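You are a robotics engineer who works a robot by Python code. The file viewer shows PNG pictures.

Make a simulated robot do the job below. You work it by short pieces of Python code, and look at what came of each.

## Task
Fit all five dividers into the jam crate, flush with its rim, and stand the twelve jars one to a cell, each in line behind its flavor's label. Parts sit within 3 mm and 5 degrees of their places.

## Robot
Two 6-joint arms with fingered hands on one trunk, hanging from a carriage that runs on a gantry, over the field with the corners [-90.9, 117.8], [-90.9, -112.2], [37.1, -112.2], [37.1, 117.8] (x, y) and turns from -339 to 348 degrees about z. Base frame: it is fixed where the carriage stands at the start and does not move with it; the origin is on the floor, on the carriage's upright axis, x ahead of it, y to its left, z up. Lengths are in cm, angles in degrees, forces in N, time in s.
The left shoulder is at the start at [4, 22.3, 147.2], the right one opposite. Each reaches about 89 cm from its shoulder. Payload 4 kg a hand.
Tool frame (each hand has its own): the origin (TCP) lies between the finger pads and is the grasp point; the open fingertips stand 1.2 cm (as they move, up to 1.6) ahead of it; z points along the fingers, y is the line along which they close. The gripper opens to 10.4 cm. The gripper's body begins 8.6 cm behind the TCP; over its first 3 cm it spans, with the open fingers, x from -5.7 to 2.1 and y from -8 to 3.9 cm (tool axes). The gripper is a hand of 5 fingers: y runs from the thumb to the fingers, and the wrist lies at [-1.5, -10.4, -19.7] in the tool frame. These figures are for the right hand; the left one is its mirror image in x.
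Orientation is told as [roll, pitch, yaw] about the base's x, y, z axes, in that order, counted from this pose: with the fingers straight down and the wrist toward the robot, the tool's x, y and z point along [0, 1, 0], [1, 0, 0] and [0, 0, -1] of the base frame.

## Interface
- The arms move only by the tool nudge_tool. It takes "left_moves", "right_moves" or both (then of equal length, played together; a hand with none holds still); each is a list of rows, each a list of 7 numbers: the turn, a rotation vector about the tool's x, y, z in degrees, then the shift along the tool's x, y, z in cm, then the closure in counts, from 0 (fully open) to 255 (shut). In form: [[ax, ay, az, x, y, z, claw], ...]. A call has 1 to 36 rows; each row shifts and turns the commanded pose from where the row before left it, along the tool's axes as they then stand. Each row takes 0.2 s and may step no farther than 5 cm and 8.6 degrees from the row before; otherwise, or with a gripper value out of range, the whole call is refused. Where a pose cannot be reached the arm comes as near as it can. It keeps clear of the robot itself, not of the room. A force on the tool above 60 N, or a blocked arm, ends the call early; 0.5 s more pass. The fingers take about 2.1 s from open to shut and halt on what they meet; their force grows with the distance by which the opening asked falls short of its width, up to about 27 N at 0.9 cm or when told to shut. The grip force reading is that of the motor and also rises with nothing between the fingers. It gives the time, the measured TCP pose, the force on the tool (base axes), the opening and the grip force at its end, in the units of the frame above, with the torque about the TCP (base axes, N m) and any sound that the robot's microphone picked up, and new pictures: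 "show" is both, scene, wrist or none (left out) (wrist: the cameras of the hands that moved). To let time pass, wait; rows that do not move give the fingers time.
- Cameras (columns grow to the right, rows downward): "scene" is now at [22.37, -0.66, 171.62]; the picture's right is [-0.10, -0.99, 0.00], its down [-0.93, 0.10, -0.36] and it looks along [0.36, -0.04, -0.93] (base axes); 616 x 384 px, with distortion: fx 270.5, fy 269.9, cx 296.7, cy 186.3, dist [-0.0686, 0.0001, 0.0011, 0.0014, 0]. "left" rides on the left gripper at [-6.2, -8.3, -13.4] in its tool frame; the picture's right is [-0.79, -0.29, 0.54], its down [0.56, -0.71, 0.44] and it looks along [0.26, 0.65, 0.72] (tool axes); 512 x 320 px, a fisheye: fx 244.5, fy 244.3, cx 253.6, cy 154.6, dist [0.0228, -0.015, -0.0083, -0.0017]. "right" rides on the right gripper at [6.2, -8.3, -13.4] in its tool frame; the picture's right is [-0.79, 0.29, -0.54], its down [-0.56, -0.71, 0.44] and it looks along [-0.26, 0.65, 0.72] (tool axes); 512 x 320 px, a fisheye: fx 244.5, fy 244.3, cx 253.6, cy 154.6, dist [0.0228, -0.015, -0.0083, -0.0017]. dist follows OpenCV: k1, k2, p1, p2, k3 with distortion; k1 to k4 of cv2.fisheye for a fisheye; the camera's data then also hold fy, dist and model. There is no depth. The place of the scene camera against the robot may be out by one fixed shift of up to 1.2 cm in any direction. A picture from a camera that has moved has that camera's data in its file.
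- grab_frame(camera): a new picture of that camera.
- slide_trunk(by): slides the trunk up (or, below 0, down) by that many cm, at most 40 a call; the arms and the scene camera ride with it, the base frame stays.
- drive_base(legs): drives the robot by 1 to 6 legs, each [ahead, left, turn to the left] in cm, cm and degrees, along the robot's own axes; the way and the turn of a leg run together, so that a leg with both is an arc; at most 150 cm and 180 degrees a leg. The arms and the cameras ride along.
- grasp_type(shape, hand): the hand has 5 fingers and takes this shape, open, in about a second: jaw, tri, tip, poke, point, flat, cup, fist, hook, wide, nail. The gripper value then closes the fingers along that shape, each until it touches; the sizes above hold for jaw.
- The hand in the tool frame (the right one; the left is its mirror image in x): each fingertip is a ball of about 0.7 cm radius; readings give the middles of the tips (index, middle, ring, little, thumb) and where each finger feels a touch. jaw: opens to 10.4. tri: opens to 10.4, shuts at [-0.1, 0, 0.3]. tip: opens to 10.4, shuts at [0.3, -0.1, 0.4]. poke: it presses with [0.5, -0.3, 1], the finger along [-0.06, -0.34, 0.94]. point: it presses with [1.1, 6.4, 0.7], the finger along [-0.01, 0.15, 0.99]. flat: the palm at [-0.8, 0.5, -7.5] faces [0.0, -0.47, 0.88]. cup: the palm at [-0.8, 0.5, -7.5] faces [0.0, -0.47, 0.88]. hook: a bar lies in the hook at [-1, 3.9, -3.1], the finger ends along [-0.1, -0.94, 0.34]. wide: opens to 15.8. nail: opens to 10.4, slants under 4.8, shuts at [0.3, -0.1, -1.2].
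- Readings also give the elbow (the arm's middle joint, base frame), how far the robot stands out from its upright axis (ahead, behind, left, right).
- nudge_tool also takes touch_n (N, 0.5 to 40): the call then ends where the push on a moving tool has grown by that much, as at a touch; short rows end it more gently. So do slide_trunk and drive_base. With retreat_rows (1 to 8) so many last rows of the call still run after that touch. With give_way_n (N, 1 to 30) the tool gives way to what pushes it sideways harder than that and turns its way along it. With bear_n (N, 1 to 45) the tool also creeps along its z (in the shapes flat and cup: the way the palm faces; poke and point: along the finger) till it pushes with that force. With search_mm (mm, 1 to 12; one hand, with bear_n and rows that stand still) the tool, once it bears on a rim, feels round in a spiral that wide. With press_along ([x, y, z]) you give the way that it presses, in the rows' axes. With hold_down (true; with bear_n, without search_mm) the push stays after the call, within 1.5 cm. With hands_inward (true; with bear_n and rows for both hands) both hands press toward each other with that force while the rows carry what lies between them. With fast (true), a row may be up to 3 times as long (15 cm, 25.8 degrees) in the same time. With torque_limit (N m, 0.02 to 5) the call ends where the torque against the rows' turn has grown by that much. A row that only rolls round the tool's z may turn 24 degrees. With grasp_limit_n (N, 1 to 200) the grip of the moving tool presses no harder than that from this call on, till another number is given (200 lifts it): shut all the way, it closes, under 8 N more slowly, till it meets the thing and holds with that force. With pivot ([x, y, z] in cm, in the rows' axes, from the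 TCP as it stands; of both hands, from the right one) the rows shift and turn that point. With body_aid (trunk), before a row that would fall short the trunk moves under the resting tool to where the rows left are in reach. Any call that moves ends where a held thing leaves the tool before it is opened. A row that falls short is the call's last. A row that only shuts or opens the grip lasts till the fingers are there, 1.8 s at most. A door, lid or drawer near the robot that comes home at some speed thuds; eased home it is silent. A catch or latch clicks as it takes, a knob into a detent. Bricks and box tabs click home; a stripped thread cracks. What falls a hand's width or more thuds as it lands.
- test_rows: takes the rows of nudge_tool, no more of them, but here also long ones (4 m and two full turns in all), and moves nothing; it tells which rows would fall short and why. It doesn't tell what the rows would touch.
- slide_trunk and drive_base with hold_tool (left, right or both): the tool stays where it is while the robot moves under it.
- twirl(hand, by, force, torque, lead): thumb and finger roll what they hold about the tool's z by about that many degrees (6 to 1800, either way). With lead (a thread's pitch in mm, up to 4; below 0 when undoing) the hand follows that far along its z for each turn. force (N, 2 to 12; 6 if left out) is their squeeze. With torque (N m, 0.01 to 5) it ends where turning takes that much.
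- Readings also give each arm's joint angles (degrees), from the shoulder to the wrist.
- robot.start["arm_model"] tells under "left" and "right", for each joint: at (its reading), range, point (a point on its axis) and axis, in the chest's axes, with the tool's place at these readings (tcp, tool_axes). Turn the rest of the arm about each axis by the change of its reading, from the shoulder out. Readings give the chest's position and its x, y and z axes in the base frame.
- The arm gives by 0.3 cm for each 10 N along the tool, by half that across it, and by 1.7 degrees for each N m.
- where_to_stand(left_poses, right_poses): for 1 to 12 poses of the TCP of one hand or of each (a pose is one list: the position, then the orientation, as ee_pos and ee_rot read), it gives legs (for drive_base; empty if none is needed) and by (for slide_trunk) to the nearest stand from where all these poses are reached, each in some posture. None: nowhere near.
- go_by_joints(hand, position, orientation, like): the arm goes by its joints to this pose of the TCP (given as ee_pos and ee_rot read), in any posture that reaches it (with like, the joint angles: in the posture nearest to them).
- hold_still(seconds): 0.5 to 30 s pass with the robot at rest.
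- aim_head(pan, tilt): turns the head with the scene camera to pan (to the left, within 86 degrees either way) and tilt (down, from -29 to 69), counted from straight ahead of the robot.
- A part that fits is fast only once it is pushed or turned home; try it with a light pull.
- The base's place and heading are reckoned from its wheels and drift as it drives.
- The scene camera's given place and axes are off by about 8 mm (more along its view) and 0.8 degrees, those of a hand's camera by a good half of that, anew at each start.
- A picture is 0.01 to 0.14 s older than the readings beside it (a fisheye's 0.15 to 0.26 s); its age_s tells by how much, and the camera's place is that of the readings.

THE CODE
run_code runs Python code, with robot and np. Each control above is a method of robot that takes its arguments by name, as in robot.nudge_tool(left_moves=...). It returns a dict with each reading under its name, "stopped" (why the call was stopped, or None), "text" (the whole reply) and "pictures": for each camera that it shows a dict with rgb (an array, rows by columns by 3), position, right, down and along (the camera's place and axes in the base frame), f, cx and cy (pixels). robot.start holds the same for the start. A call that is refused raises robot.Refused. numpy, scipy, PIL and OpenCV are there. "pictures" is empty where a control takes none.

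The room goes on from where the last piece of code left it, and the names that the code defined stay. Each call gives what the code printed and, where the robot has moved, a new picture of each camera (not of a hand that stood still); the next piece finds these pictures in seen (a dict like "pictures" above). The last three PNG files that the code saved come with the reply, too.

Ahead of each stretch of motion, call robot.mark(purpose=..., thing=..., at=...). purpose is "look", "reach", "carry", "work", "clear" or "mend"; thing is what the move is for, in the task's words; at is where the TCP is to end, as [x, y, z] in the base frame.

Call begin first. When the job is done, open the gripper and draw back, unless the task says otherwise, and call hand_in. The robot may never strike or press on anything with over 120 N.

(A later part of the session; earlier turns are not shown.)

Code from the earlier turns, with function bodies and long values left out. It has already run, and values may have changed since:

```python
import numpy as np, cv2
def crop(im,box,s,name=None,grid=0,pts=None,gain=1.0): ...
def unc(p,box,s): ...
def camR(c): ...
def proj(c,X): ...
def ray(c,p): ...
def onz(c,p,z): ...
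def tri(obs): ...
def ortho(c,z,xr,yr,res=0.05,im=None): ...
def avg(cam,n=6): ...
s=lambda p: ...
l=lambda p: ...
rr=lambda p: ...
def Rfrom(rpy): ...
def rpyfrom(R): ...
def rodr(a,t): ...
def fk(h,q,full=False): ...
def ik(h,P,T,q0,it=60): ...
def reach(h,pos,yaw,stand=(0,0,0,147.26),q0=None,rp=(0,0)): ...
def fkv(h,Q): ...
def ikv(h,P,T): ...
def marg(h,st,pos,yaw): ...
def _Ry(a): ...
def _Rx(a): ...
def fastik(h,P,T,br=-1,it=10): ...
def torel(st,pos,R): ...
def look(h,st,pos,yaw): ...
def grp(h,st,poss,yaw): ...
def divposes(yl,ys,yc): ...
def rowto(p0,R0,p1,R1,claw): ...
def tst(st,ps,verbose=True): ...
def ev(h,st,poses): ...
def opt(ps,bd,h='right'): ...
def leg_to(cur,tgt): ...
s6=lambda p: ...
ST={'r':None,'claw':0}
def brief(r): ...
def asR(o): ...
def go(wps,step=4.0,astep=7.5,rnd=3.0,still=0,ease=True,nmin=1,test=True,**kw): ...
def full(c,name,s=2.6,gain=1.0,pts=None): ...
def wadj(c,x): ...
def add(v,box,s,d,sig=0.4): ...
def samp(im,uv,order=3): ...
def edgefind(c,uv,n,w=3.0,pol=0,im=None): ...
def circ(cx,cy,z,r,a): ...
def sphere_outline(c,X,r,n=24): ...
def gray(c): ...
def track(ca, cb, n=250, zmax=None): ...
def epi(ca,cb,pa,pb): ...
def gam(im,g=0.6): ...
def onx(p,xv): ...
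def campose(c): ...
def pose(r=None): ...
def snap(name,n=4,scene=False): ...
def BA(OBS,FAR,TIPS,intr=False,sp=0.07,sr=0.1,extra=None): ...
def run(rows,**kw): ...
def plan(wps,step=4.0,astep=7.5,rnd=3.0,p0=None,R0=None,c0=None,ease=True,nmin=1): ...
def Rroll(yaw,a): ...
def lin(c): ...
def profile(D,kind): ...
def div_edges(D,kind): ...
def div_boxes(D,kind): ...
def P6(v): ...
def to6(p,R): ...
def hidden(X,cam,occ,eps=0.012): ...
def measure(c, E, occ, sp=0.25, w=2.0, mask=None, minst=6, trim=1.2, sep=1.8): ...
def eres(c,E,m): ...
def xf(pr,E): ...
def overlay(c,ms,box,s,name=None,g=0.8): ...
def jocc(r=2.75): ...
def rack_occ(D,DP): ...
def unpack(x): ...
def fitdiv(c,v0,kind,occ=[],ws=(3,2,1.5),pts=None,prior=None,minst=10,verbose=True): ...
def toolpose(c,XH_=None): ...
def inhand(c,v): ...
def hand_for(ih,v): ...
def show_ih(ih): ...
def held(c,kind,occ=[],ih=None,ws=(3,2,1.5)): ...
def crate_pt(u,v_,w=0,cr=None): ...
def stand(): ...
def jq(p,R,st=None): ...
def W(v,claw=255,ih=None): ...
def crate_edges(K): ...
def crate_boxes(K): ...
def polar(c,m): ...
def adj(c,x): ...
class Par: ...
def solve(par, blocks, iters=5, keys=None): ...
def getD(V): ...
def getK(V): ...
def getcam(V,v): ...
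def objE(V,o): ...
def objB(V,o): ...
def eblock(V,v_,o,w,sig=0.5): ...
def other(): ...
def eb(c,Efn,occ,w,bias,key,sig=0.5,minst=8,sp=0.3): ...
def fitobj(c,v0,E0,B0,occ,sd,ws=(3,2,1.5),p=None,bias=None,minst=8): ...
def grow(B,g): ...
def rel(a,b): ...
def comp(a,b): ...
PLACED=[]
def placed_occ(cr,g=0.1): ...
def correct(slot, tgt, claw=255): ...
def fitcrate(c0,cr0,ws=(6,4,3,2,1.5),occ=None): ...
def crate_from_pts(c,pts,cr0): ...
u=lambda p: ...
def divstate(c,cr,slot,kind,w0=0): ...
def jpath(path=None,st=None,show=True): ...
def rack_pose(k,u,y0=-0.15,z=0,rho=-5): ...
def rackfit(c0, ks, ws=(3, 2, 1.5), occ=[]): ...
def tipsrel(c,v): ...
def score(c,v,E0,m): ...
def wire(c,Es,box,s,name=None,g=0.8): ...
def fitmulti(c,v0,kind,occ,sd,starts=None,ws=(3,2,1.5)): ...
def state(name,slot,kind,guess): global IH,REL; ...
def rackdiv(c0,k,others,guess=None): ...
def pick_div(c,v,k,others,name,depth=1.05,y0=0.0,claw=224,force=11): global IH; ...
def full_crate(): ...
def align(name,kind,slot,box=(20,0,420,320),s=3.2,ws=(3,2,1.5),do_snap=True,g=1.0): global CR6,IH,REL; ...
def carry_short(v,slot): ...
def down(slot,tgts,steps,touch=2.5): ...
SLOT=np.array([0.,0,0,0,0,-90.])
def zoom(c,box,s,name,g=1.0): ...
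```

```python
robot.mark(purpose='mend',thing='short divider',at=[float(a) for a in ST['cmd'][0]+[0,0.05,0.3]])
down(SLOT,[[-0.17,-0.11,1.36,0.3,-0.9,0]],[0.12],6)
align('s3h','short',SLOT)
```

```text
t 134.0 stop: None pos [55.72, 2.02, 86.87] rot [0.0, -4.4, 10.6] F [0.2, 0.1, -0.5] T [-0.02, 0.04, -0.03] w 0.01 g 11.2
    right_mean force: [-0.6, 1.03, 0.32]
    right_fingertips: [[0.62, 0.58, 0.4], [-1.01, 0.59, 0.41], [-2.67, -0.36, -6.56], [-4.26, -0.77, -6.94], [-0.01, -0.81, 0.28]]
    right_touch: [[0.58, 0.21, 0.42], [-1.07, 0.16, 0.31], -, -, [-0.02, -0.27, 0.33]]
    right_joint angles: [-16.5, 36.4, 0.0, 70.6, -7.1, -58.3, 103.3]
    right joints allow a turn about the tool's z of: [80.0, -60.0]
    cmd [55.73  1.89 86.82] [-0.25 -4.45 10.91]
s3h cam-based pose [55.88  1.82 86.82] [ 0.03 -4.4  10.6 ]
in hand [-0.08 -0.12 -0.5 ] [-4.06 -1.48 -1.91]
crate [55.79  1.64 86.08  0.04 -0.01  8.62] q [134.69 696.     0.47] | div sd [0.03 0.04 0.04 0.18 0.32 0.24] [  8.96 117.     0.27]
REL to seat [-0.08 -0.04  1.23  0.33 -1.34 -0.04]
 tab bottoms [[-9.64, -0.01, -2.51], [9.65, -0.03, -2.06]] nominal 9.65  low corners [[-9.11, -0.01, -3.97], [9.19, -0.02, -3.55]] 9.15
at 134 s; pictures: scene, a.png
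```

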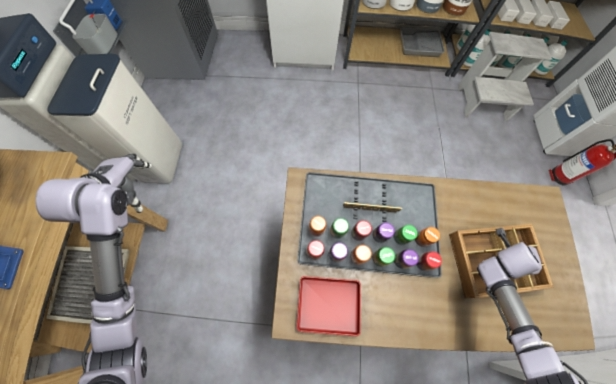

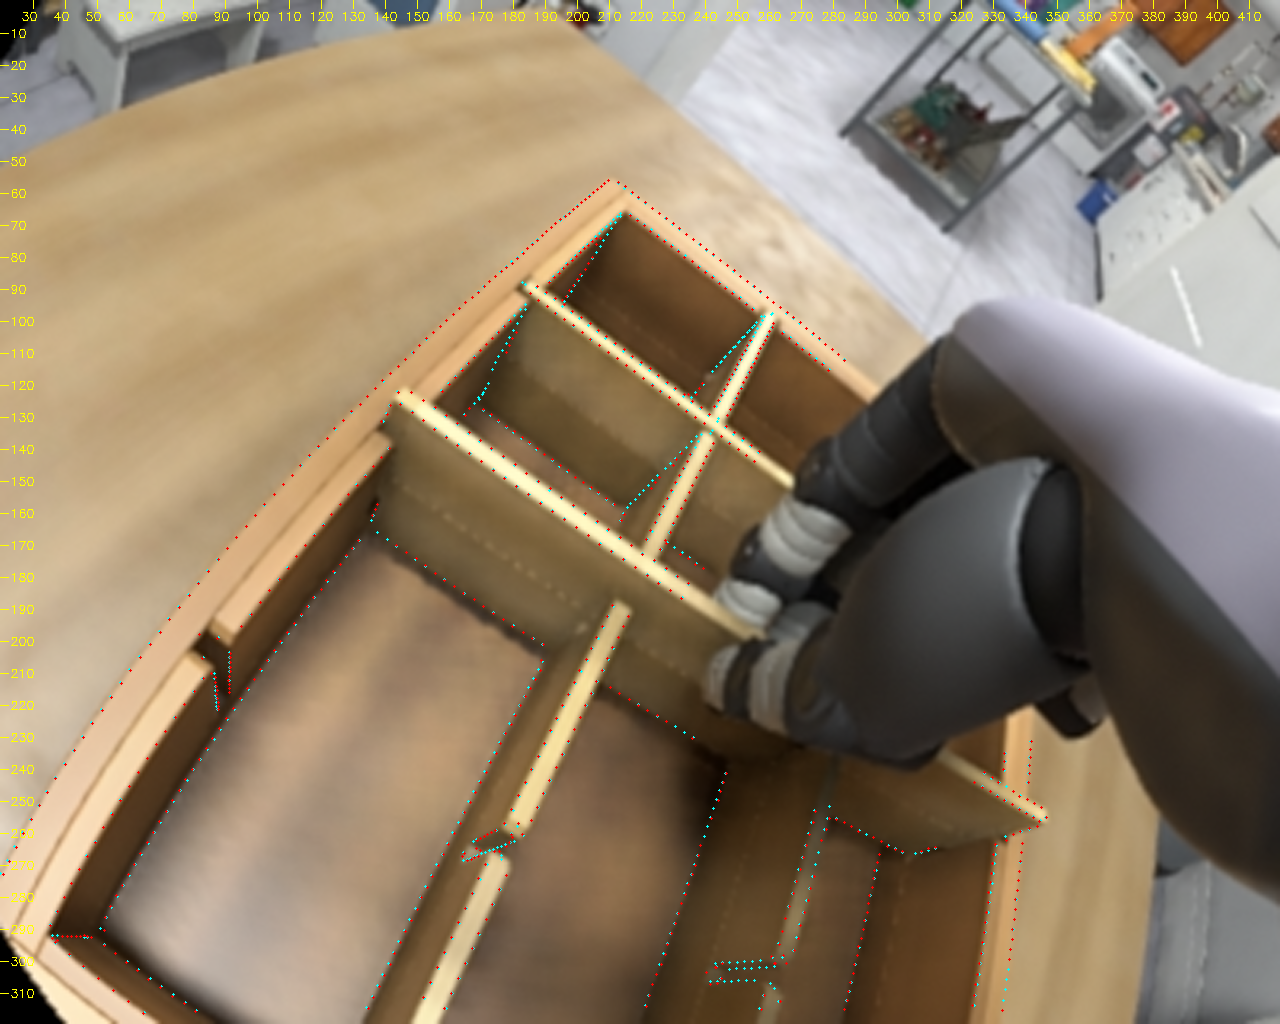

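```python
down(SLOT,[[-0.19,-0.07,1.42,0.3,-0.55,0]],[0.12],6)
align('s3i','short',SLOT)
```

```text
t 135.6 stop: None pos [55.77, 2.02, 87.02] rot [0.7, -4.3, 10.5] F [0.1, -2.2, -0.7] T [0.02, -0.01, -0.02] w 0.01 g 11.2
    right_mean force: [-0.26, -1.35, -0.26]
    right_fingertips: [[0.62, 0.58, 0.4], [-1.01, 0.59, 0.41], [-2.67, -0.36, -6.56], [-4.26, -0.77, -6.94], [-0.01, -0.81, 0.28]]
    right_touch: [[0.6, 0.17, 0.38], [-0.97, 0.03, 0.29], -, -, [-0.12, -0.31, 0.29]]
    right_joint angles: [-17.2, 36.8, 0.0, 71.5, -7.0, -58.1, 104.2]
    right joints allow a turn about the tool's z of: [80.0, -60.0]
    cmd [55.69  2.   87.01] [ 0.54 -4.46 10.89]
s3i cam-based pose [55.83  1.98 86.96] [ 0.7  -4.48 10.56]
in hand [-0.07 -0.07 -0.44] [-4.37 -1.48 -1.89]
crate [55.79  1.75 86.02 -0.07 -0.19  8.63] q [122.58 718.     0.38] | div sd [0.03 0.02 0.04 0.17 0.26 0.19] [  8.15 122.     0.24]
REL to seat [-0.14 -0.03  1.38 -0.11 -0.56 -0.01]
 tab bottoms [[-9.75, -0.04, -2.23], [9.54, -0.04, -2.05]] nominal 9.65  low corners [[-9.24, -0.04, -3.7], [9.06, -0.04, -3.53]] 9.15
at 136 s; pictures: scene, a.png
```

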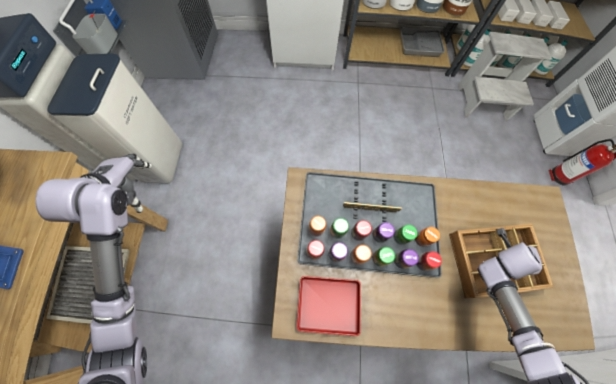

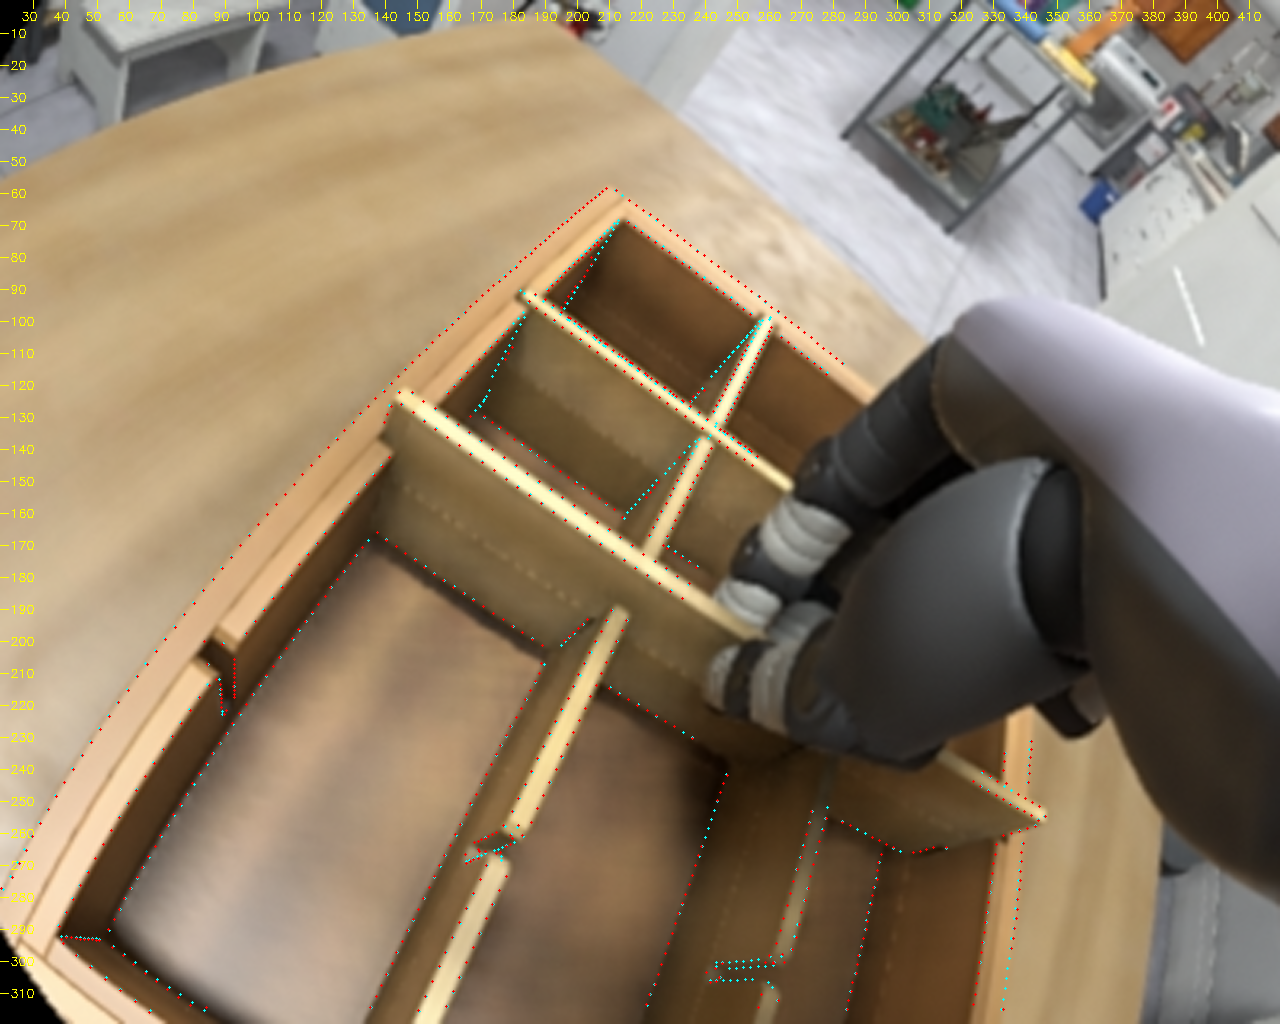

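```python
robot.mark(purpose='work',thing='short divider',at=[float(a) for a in crate_pt(*SLOT[:2],-0.5)])
down(SLOT,[[-0.11,-0.04,0.9,0,-0.45,0],[-0.1,-0.04,0.3,0,-0.3,0],[-0.1,-0.04,-0.3,0,-0.3,0]],[0.2,0.3,0.16],4.5)
align('s3j','short',SLOT)
```

```text
t 138.0 stop: stopped in row 10 (right hand): the force on the tool changed by as much as was asked; the commanded pose now lies on the row's line, as far along as the tool got pos [55.65, 1.99, 85.7] rot [1.2, -4.5, 10.5] F [-0.4, -1.8, 0.5] T [-0.01, -0.04, -0.01] w 0.01 g 10.9
    right_fingertips: [[0.62, 0.58, 0.4], [-1.01, 0.59, 0.41], [-2.67, -0.36, -6.56], [-4.26, -0.77, -6.94], [-0.01, -0.81, 0.28]]
    right_touch: [[0.57, 0.03, 0.37], [-0.99, 0.07, 0.24], -, -, [0.0, -0.32, 0.31]]
    right_joint angles: [-15.4, 35.1, 0.0, 67.5, -9.1, -55.2, 104.6]
    right joints allow a turn about the tool's z of: [70.0, -60.0]
    stopped in row 10 (right hand): the force on the tool changed by as much as was asked; the commanded pose now lies on the row's line, as far along as the tool got
    cmd [55.69  1.96 85.7 ] [ 0.8  -4.58 10.89]
s3j cam-based pose [55.81  2.06 85.71] [ 1.17 -4.5  10.55]
in hand [-0.1  -0.07 -0.47] [-4.6  -1.85 -2.08]
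crate [55.78  1.81 86.13 -0.14 -0.19  8.64] q [135.8  705.     0.43] | div sd [0.05 0.02 0.06 0.23 0.34 0.25] [  4.86 108.     0.15]
REL to seat [-0.13 -0.03  0.04 -0.33 -0.38 -0.22]
 tab bottoms [[-9.75, -0.01, -3.54], [9.54, -0.09, -3.41]] nominal 9.65  low corners [[-9.25, -0.02, -5.01], [9.05, -0.09, -4.89]] 9.15
at 138 s; pictures: scene, right, a.png
```

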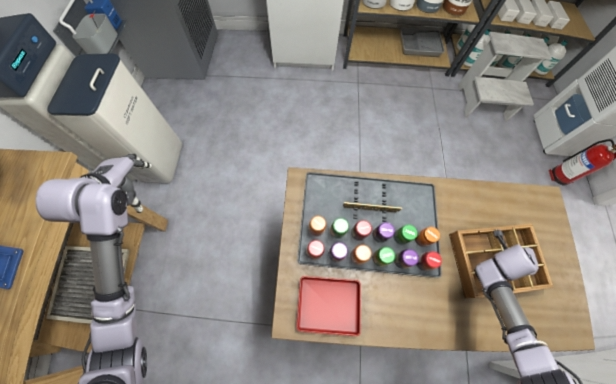

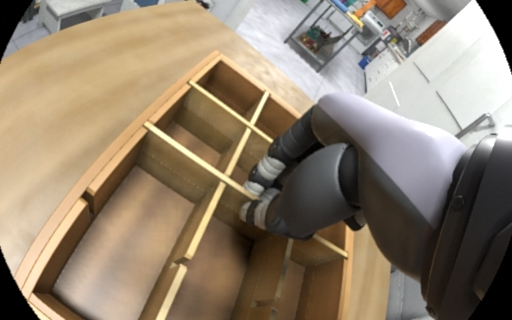

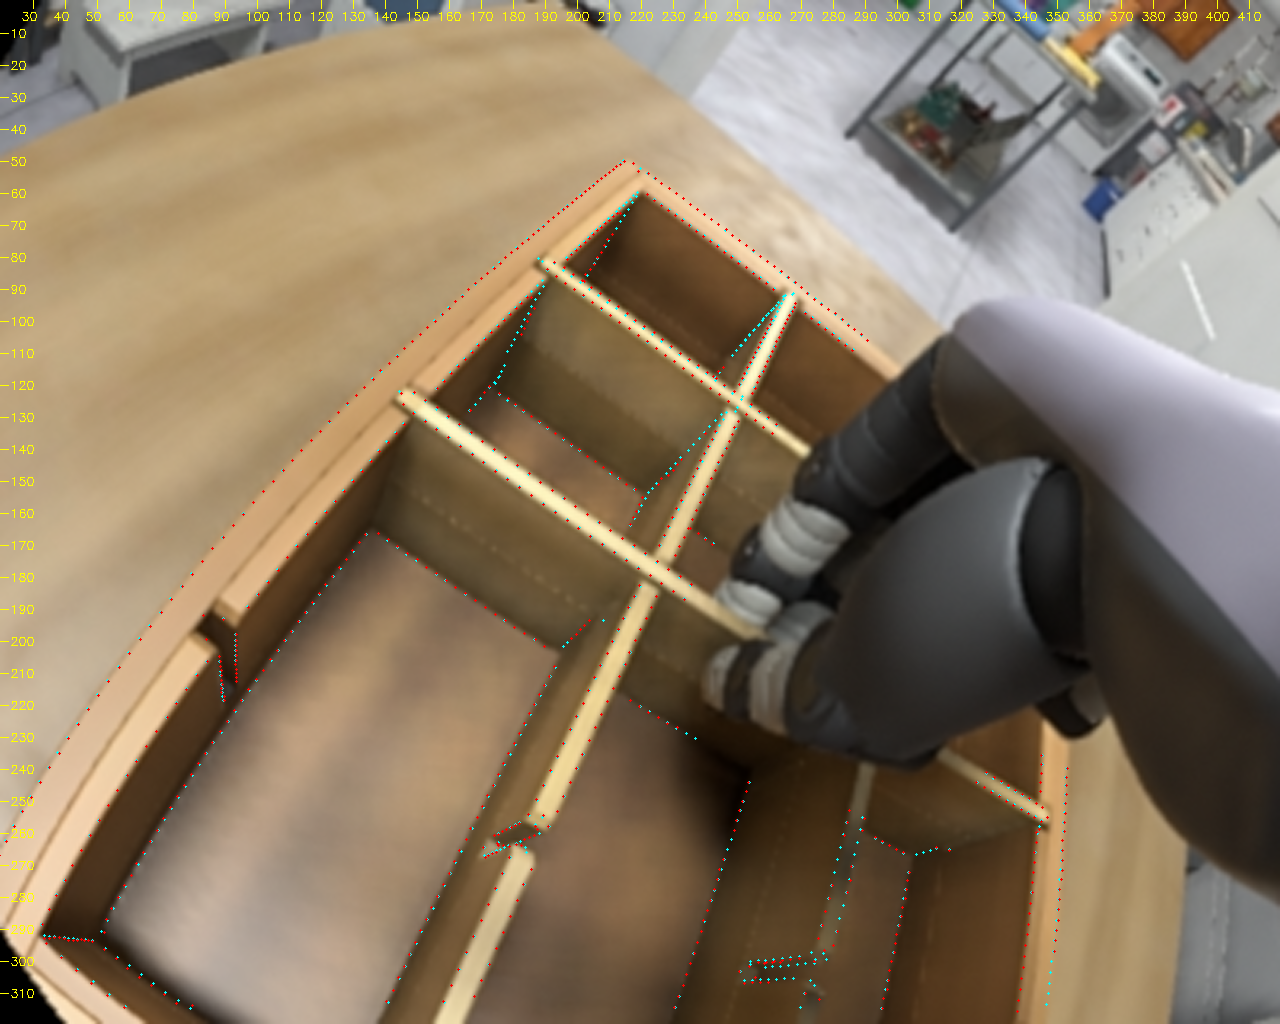

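```python
PLACED.append(('short',SLOT.copy()))
CR6=np.array([55.78,1.76,86.12,0,0,8.63])
pc,Rc=ST['cmd']
ph,Rh=rack_pose('d4',-0.1,y0=-0.1,z=1.3,rho=-4)
wps=[(pc+[0,0,4.0],Rc,208),([45,7,92.2],Rroll(32,-4),210),([26,15,92.2],Rroll(72,-4),214),(ph+[0.6,0,2.0],Rh,220),(ph,Rh,220)]
rows=plan(wps,step=3.6); Q,m=jpath(show=False); print(len(rows),m.round(0),abs(np.diff(Q,axis=0)).max(0).round(0))
assert m.min()>15
robot.mark(purpose='clear',thing='short divider',at=[float(a) for a in pc+[0,0,4.0]])
run([[0]*6+[208]]*2)
robot.mark(purpose='reach',thing='short divider',at=[float(a) for a in ph])
go(wps,step=3.6,still=2)
c0=snap('r4a',scene=True)
c,v=rackdiv(c0,'d4',[])
```

```text
17 [39. 36. 36. 38. 40. 43. 46. 50. 48. 46. 45. 43. 41. 39. 34. 32. 31.] [3. 4. 6. 2. 3. 9.]
t 140.2 stop: None pos [55.64, 1.98, 85.69] rot [1.2, -4.5, 10.5] F [0.4, -0.8, -0.1] T [-0.01, 0.0, 0.02] w 1.75 g 0.1
    right_mean force: [0.06, -0.26, 0.18]
    right_fingertips: [[0.71, 1.66, 0.39], [-0.94, 1.73, 0.38], [-2.58, -0.81, -5.52], [-4.27, -0.99, -6.26], [0.0, -1.93, 0.32]]
    right_joint angles: [-15.5, 35.0, 0.0, 67.5, -9.1, -55.2, 104.6]
    right joints allow a turn about the tool's z of: [80.0, -60.0]
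    cmd [55.69  1.96 85.7 ] [ 0.8  -4.58 10.89]
t 144.1 stop: None pos [13.28, 16.92, 86.95] rot [0.2, -4.3, 88.0] F [-0.9, 0.5, 0.2] T [-0.03, -0.01, 0.0] w 1.33 g 0.0
    right_mean force: [-0.44, 0.21, -0.24]
    right_fingertips: [[0.69, 1.43, 0.4], [-0.96, 1.5, 0.38], [-2.58, -0.81, -5.52], [-4.27, -0.99, -6.26], [-0.08, -1.51, 0.41]]
    right_joint angles: [-1.3, -2.1, 0.0, 81.4, -14.9, -40.3, 19.5]
    right joints allow a turn about the tool's z of: [150.0, -150.0]
    cmd [13.26 16.7  86.86] [-0.   -4.   88.33]
r4a cam-based pose [13.46 16.84 86.98] [ 0.09 -4.11 87.99]
d4 [13.4  16.87 85.66  0.16 -0.03 -1.7 ] [ 16.21 147.     0.17]
tool [ 0.06 -0.03  1.32] tips [[-0.63, 1.43, 1.02], [1.02, 1.49, 1.04], [0.13, -1.51, 0.81]]
at 144 s; pictures: scene, right, a.png
```

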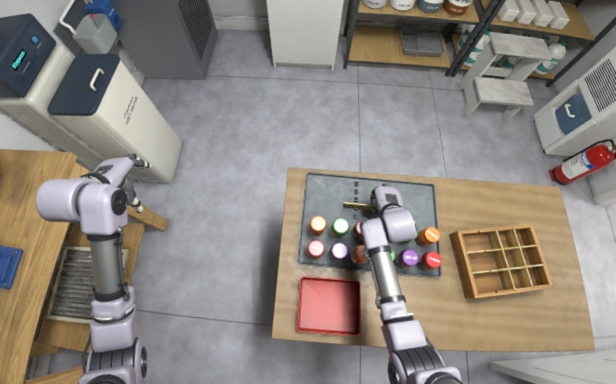

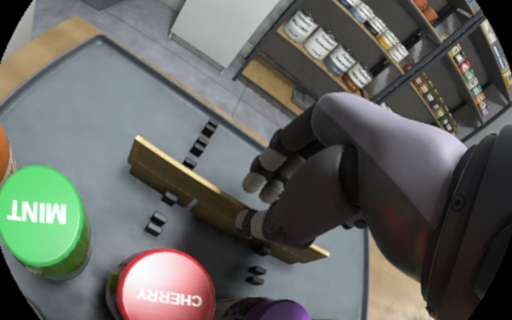

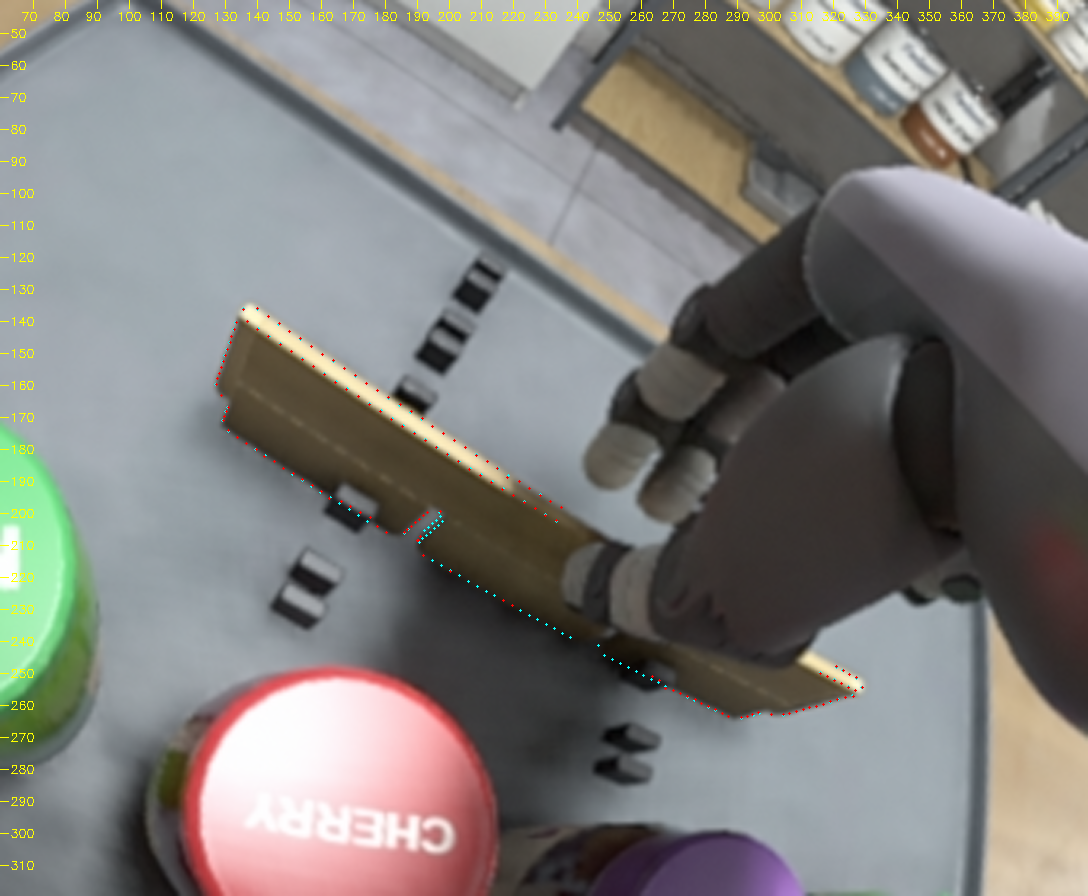

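```python
SLOT=np.array([-6.28,0,0,0,0,-90.])
v=pick_div(c,v,'d4',[],'r4b',depth=0.95,y0=0,claw=220,force=11)
```

```text
t 145.3 stop: None pos [13.13, 17.07, 85.02] rot [0.1, -4.1, 88.0] F [0.6, -0.6, 0.5] T [0.0, 0.02, -0.01] w 1.33 g 0.0
    right_fingertips: [[0.69, 1.43, 0.4], [-0.96, 1.5, 0.38], [-2.58, -0.81, -5.52], [-4.27, -0.99, -6.26], [-0.08, -1.51, 0.41]]
    right_joint angles: [-0.1, -2.0, 0.0, 76.2, -16.2, -36.5, 21.3]
    right joints allow a turn about the tool's z of: [130.0, -130.0]
    cmd [13.13 16.74 84.88] [-0.   -4.   88.33]
t 146.6 stop: None pos [13.13, 17.06, 85.04] rot [0.1, -4.2, 87.9] F [0.2, 0.0, 1.4] T [-0.04, 0.01, -0.04] w 0.0 g 10.6
    right_mean force: [-0.19, -0.08, 0.26]
    right_fingertips: [[0.59, 0.46, 0.51], [-1.04, 0.6, 0.29], [-2.62, -0.71, -5.9], [-4.18, -1.01, -6.47], [-0.08, -0.94, 0.29]]
    right_touch: [[0.61, 0.01, 0.33], [-1.03, 0.04, 0.37], -, -, [-0.15, -0.27, 0.38]]
    right_joint angles: [-0.2, -2.0, 0.0, 76.3, -16.3, -36.5, 21.4]
    right joints allow a turn about the tool's z of: [130.0, -130.0]
    cmd [13.13 16.74 84.88] [-0.   -4.   88.33]
t 148.0 stop: None pos [13.26, 16.83, 87.59] rot [0.1, -4.2, 88.0] F [0.9, 0.3, 0.0] T [-0.04, -0.04, 0.0] w 0.0 g 10.6
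    right_fingertips: [[0.63, 0.8, 0.36], [-0.95, 0.64, 0.4], [-2.68, -0.53, -6.62], [-4.25, -0.64, -7.11], [-0.01, -0.75, 0.27]]
    right_touch: [[0.58, 0.25, 0.36], [-0.97, 0.2, 0.29], -, -, [0.0, -0.13, 0.4]]
    right_joint angles: [-1.5, -2.2, 0.0, 82.7, -14.8, -41.5, 19.1]
    right joints allow a turn about the tool's z of: [150.0, -150.0]
    cmd [13.13 16.74 87.28] [-0.   -4.   88.33]
r4b cam-based pose [13.31 16.71 87.54] [ 0.14 -4.08 87.97]
d4 [13.42 16.65 88.1   0.65  2.77 -2.38] [  5.43 151.     0.11]
tool [-0.08  0.05 -0.57] tips [[-0.7, 0.86, -0.91], [0.88, 0.72, -0.88], [-0.05, -0.68, -0.88]]
in hand [-0.11 -0.02 -0.56] [-3.43  2.59 -0.54]
at 148 s; pictures: scene, right, a.png
```

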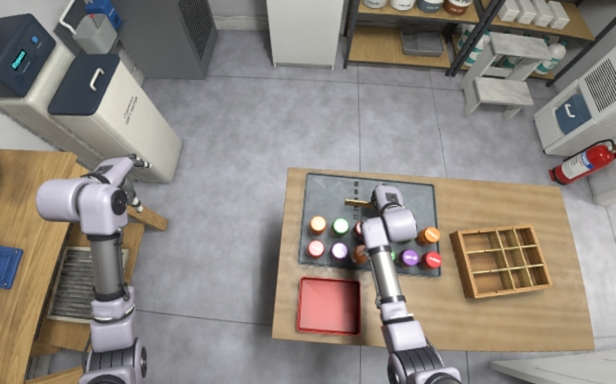

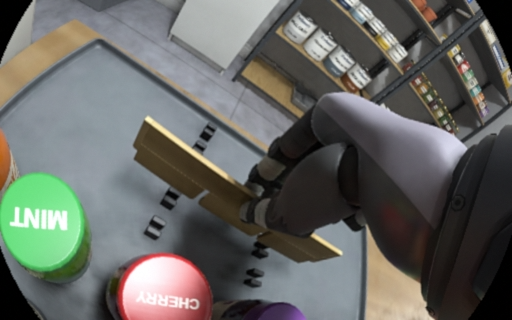

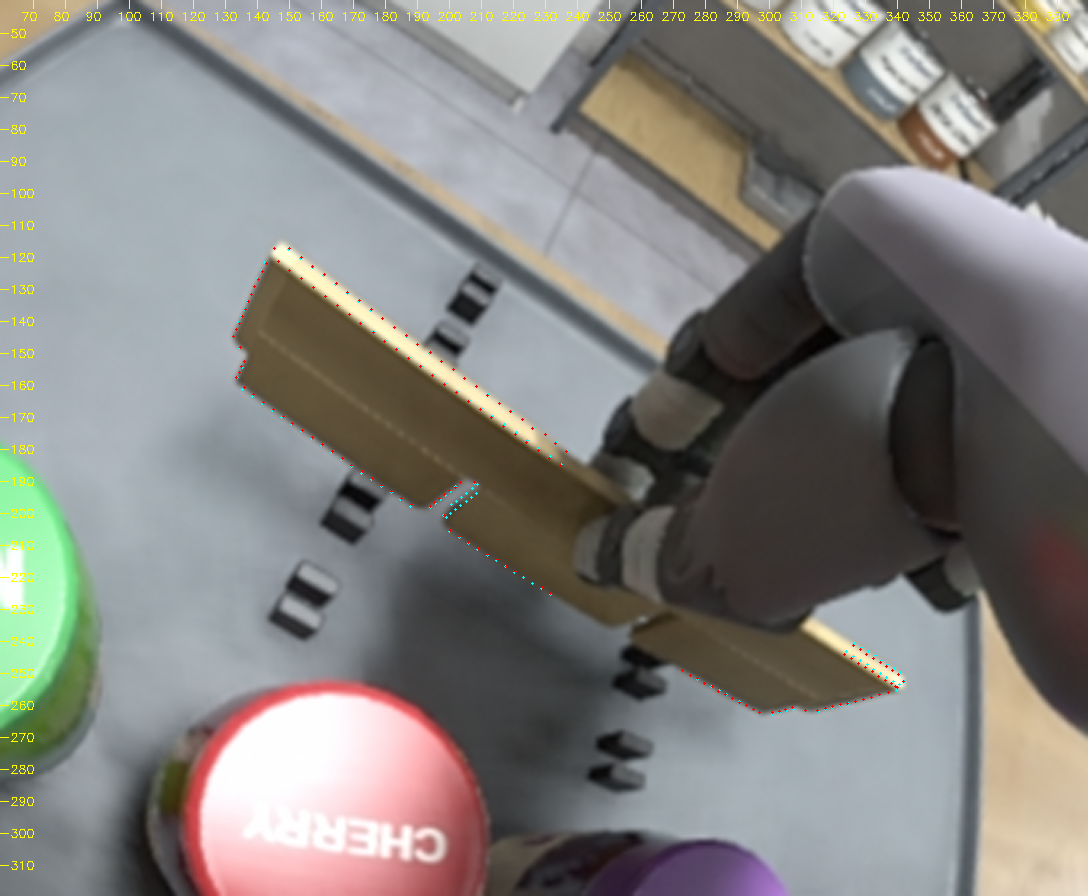

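```python
s0=comp(CR6,SLOT)
wps=[W([v[0]+0.8,v[1],91.8,0,0,-3]),W([26,15.5,94.6,0,0,-22]),W([40,9,94.5,0,0,-58]),W(comp(s0,np.array([-0.3,-0.8,7.3,0,0,2]))),W(comp(s0,np.array([-0.1,0,5.7,0,0,0])))]
rows=plan(wps,step=3.3,astep=6); Q,m=jpath(show=False); print(m.round(0),abs(np.diff(Q,axis=0)).max(0).round(0))
assert m.min()>15
go(wps,step=3.3,astep=6,still=1)
align('s4a','short',SLOT)
```

```text
[31. 31. 34. 39. 44. 48. 48. 48. 48. 48. 46. 44. 42. 40. 38. 37. 38. 39.] [3. 4. 4. 3. 4. 6.]
t 152.1 stop: None pos [49.57, 1.07, 91.22] rot [-2.1, -3.5, 8.9] F [0.0, 0.9, 0.2] T [0.02, 0.01, 0.0] w 0.0 g 11.0
    right_fingertips: [[0.63, 0.8, 0.36], [-0.95, 0.64, 0.4], [-2.73, -0.41, -6.58], [-4.25, -0.64, -7.11], [-0.01, -0.75, 0.27]]
    right_touch: [[0.59, 0.19, 0.39], [-0.95, 0.2, 0.3], -, -, [-0.01, -0.23, 0.23]]
    right_joint angles: [-21.7, 36.2, 0.0, 89.6, -5.7, -75.7, 104.1]
    right joints allow a turn about the tool's z of: [100.0, -80.0]
    cmd [49.59  1.01 91.25] [-2.63 -3.41  9.17]
s4a cam-based pose [49.65  1.23 91.22] [-2.03 -3.43  9.05]
in hand [-0.13 -0.02 -0.55] [-3.43  2.97 -0.93]
crate [55.61  1.84 86.11  0.   -0.15  8.64] q [133.49 726.     0.38] | div sd [0.02 0.02 0.03 0.16 0.21 0.15] [ 13.82 146.     0.2 ]
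REL to seat [-0.17  0.26  5.68 -0.12  0.99 -0.46]
 tab bottoms [[-9.88, 0.33, 2.33], [9.41, 0.18, 1.99]] nominal 9.65  low corners [[-9.41, 0.32, 0.84], [8.89, 0.18, 0.52]] 9.15
at 152 s; pictures: scene, right, a.png
```

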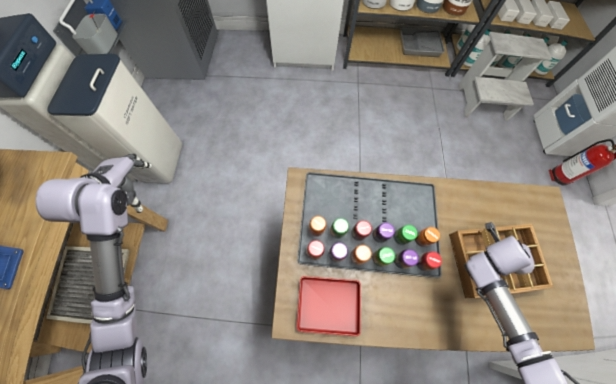

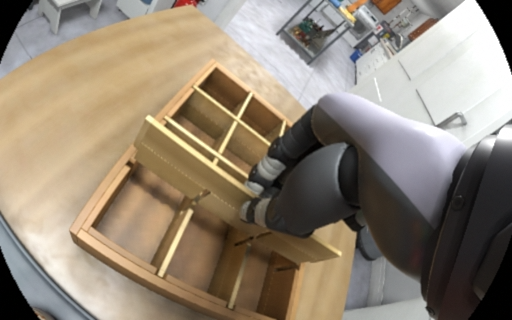

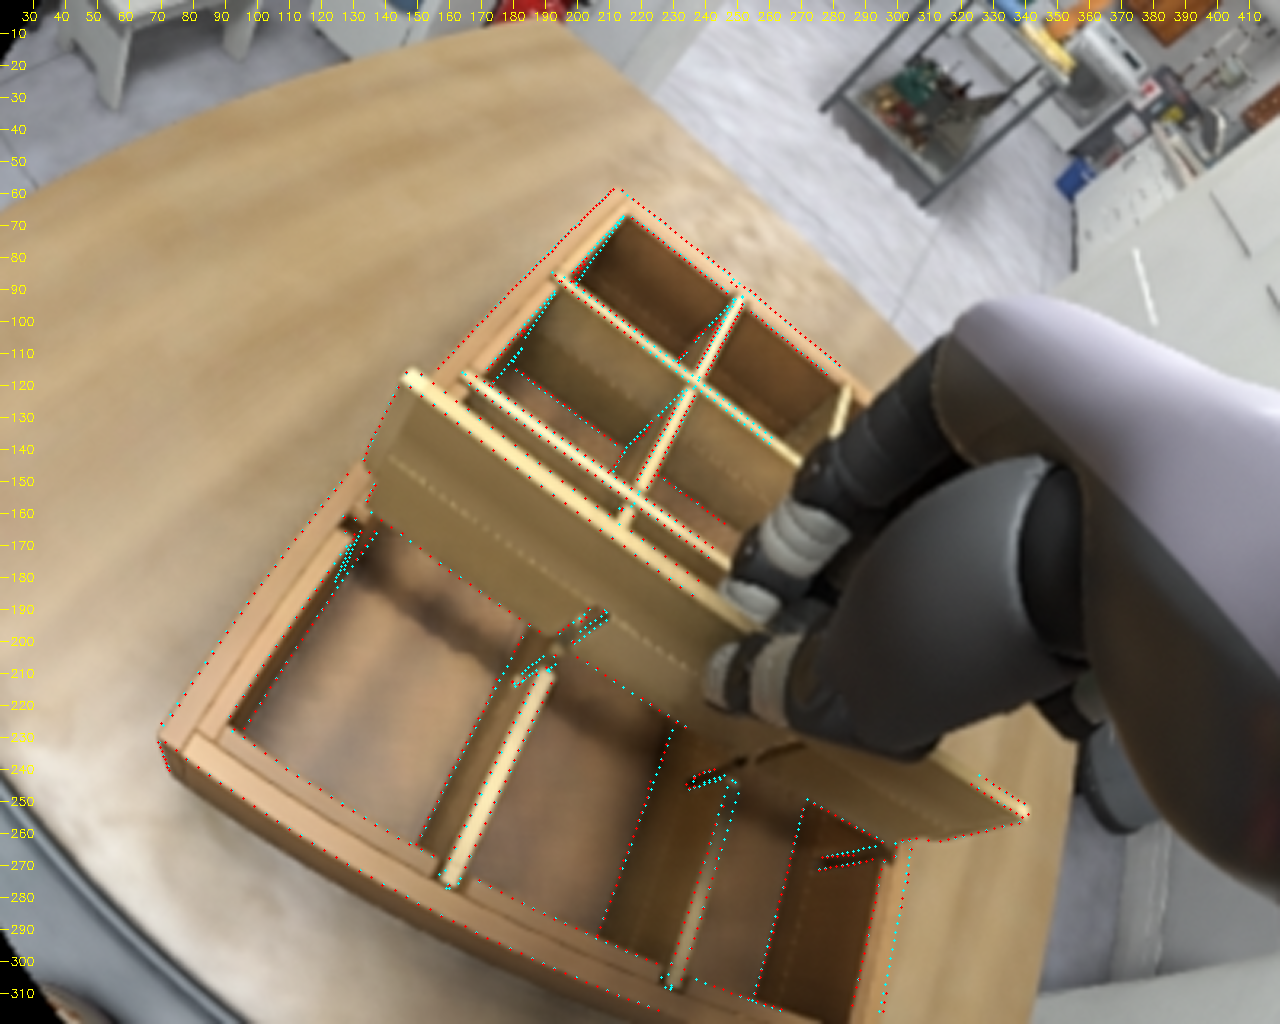

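```python
down(SLOT,[[0.02,-0.03,5.3,0,0,0],[0.02,-0.03,3.9,0,0,0]],[0.2,0.33],2)
align('s4b','short',SLOT)
```

```text
t 154.3 stop: None pos [49.37, 0.95, 89.42] rot [-2.9, -3.3, 9.2] F [0.0, -0.1, 0.4] T [0.0, 0.02, 0.02] w 0.0 g 11.0
    right_mean force: [0.24, -0.02, -0.5]
    right_fingertips: [[0.63, 0.8, 0.36], [-0.95, 0.64, 0.4], [-2.73, -0.41, -6.58], [-4.25, -0.64, -7.11], [-0.01, -0.75, 0.27]]
    right_touch: [[0.58, 0.25, 0.36], [-0.98, 0.25, 0.27], -, -, [0.01, -0.15, 0.32]]
    right_joint angles: [-19.6, 33.5, 0.0, 85.6, -7.9, -74.0, 102.6]
    right joints allow a turn about the tool's z of: [100.0, -80.0]
    cmd [49.34  0.77 89.48] [-3.62 -3.51  9.69]
s4b cam-based pose [49.46  0.8  89.51] [-2.99 -3.25  9.06]
in hand [-0.12 -0.02 -0.56] [-3.27  2.94 -0.9 ]
crate [55.68  1.67 86.18 -0.02 -0.13  8.59] q [125.86 692.     0.4 ] | div sd [0.02 0.02 0.03 0.16 0.22 0.15] [ 12.16 135.     0.19]
REL to seat [ 0.02 -0.05  3.91 -0.1   0.02 -0.43]
 tab bottoms [[-9.63, 0.02, 0.4], [9.66, -0.13, 0.39]] nominal 9.65  low corners [[-9.13, 0.01, -1.08], [9.17, -0.12, -1.09]] 9.15
at 154 s; pictures: scene, right, a.png
```

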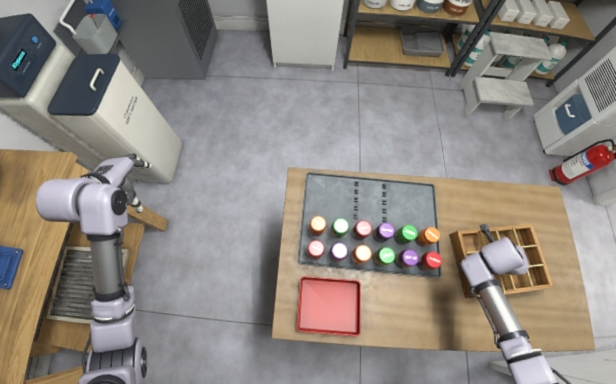

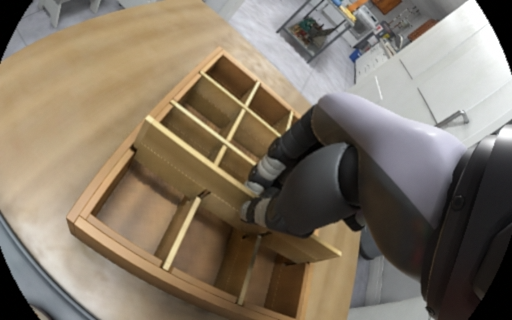

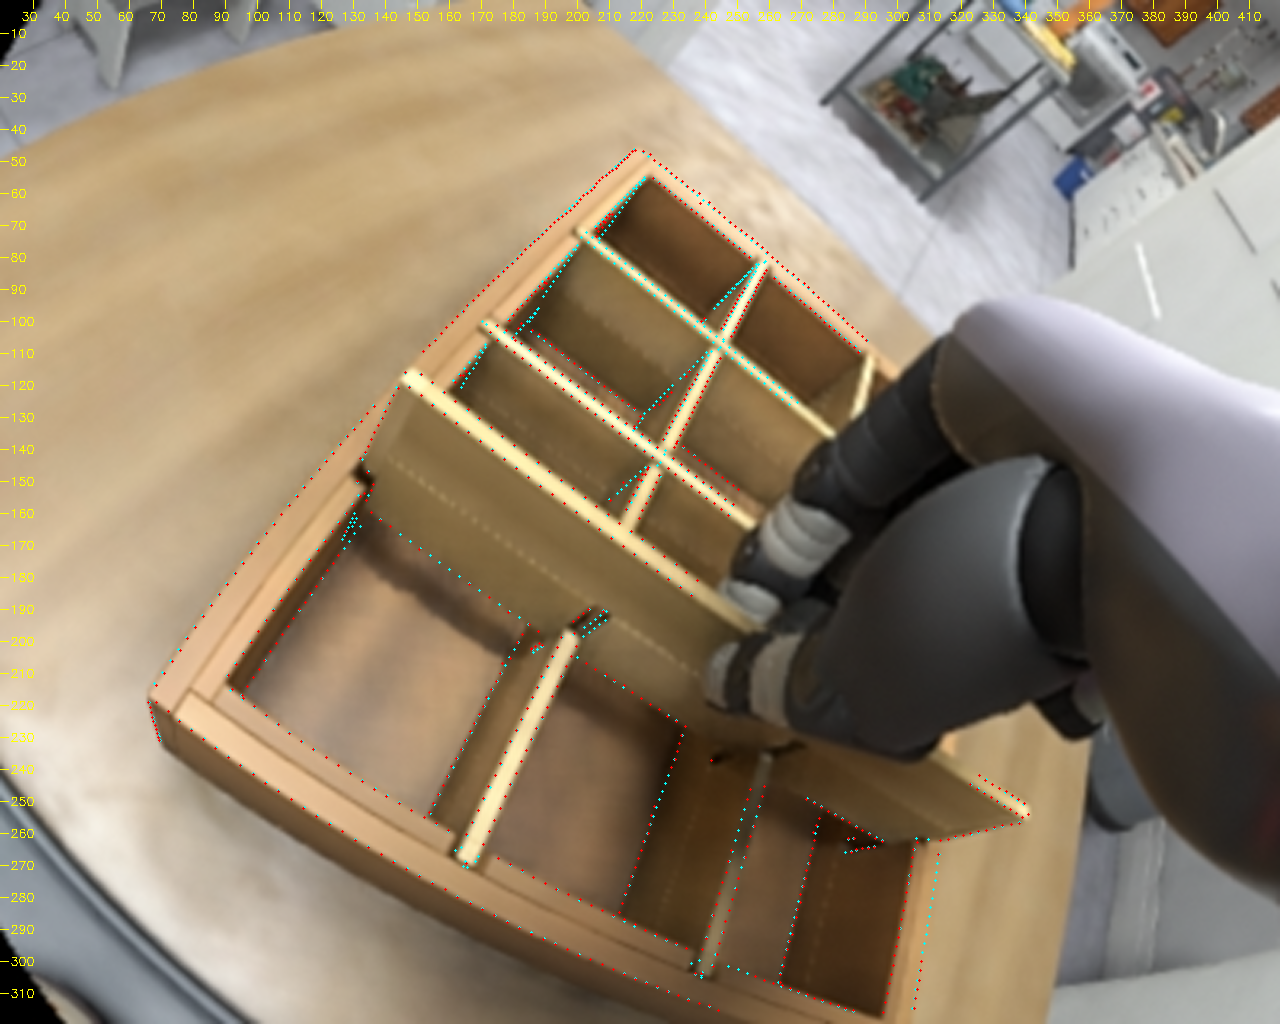

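```python
down(SLOT,[[-0.01,-0.06,3.68,0,0,0.05],[-0.01,-0.06,3.1,0,0,0.05]],[0.12,0.2],3)
align('s4c','short',SLOT); zoom(s4c,(110,110,180,180),10,'b.png',0.7)
```

```text
t 155.9 stop: None pos [49.35, 0.88, 88.78] rot [-3.0, -3.4, 9.5] F [-0.1, 3.0, 1.4] T [0.02, -0.03, -0.04] w 0.0 g 10.5
    right_mean force: [-0.28, 2.46, 0.71]
    right_fingertips: [[0.63, 0.8, 0.36], [-0.95, 0.64, 0.4], [-2.73, -0.41, -6.58], [-4.25, -0.64, -7.11], [-0.01, -0.75, 0.27]]
    right_touch: [[0.6, 0.28, 0.37], [-1.01, 0.13, 0.31], -, -, [0.0, -0.23, 0.3]]
    right_joint angles: [-19.3, 32.7, 0.0, 84.3, -8.8, -72.6, 102.3]
    right joints allow a turn about the tool's z of: [100.0, -80.0]
    cmd [49.32  0.79 88.67] [-3.65 -3.61 10.18]
s4c cam-based pose [49.41  0.87 88.79] [-2.95 -3.34  9.69]
in hand [-0.07 -0.02 -0.59] [-3.12  1.82 -1.17]
crate [55.7   1.74 86.1  -0.1  -0.16  8.65] q [110.51 665.     0.38] | div sd [0.02 0.02 0.03 0.15 0.22 0.16] [  9.32 139.     0.21]
REL to seat [-0.04 -0.11  3.3   0.13 -0.96 -0.19]
 tab bottoms [[-9.63, -0.07, -0.38], [9.66, -0.14, -0.06]] nominal 9.65  low corners [[-9.11, -0.07, -1.85], [9.19, -0.13, -1.54]] 9.15
at 156 s; pictures: scene, right, a.png, b.png
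```

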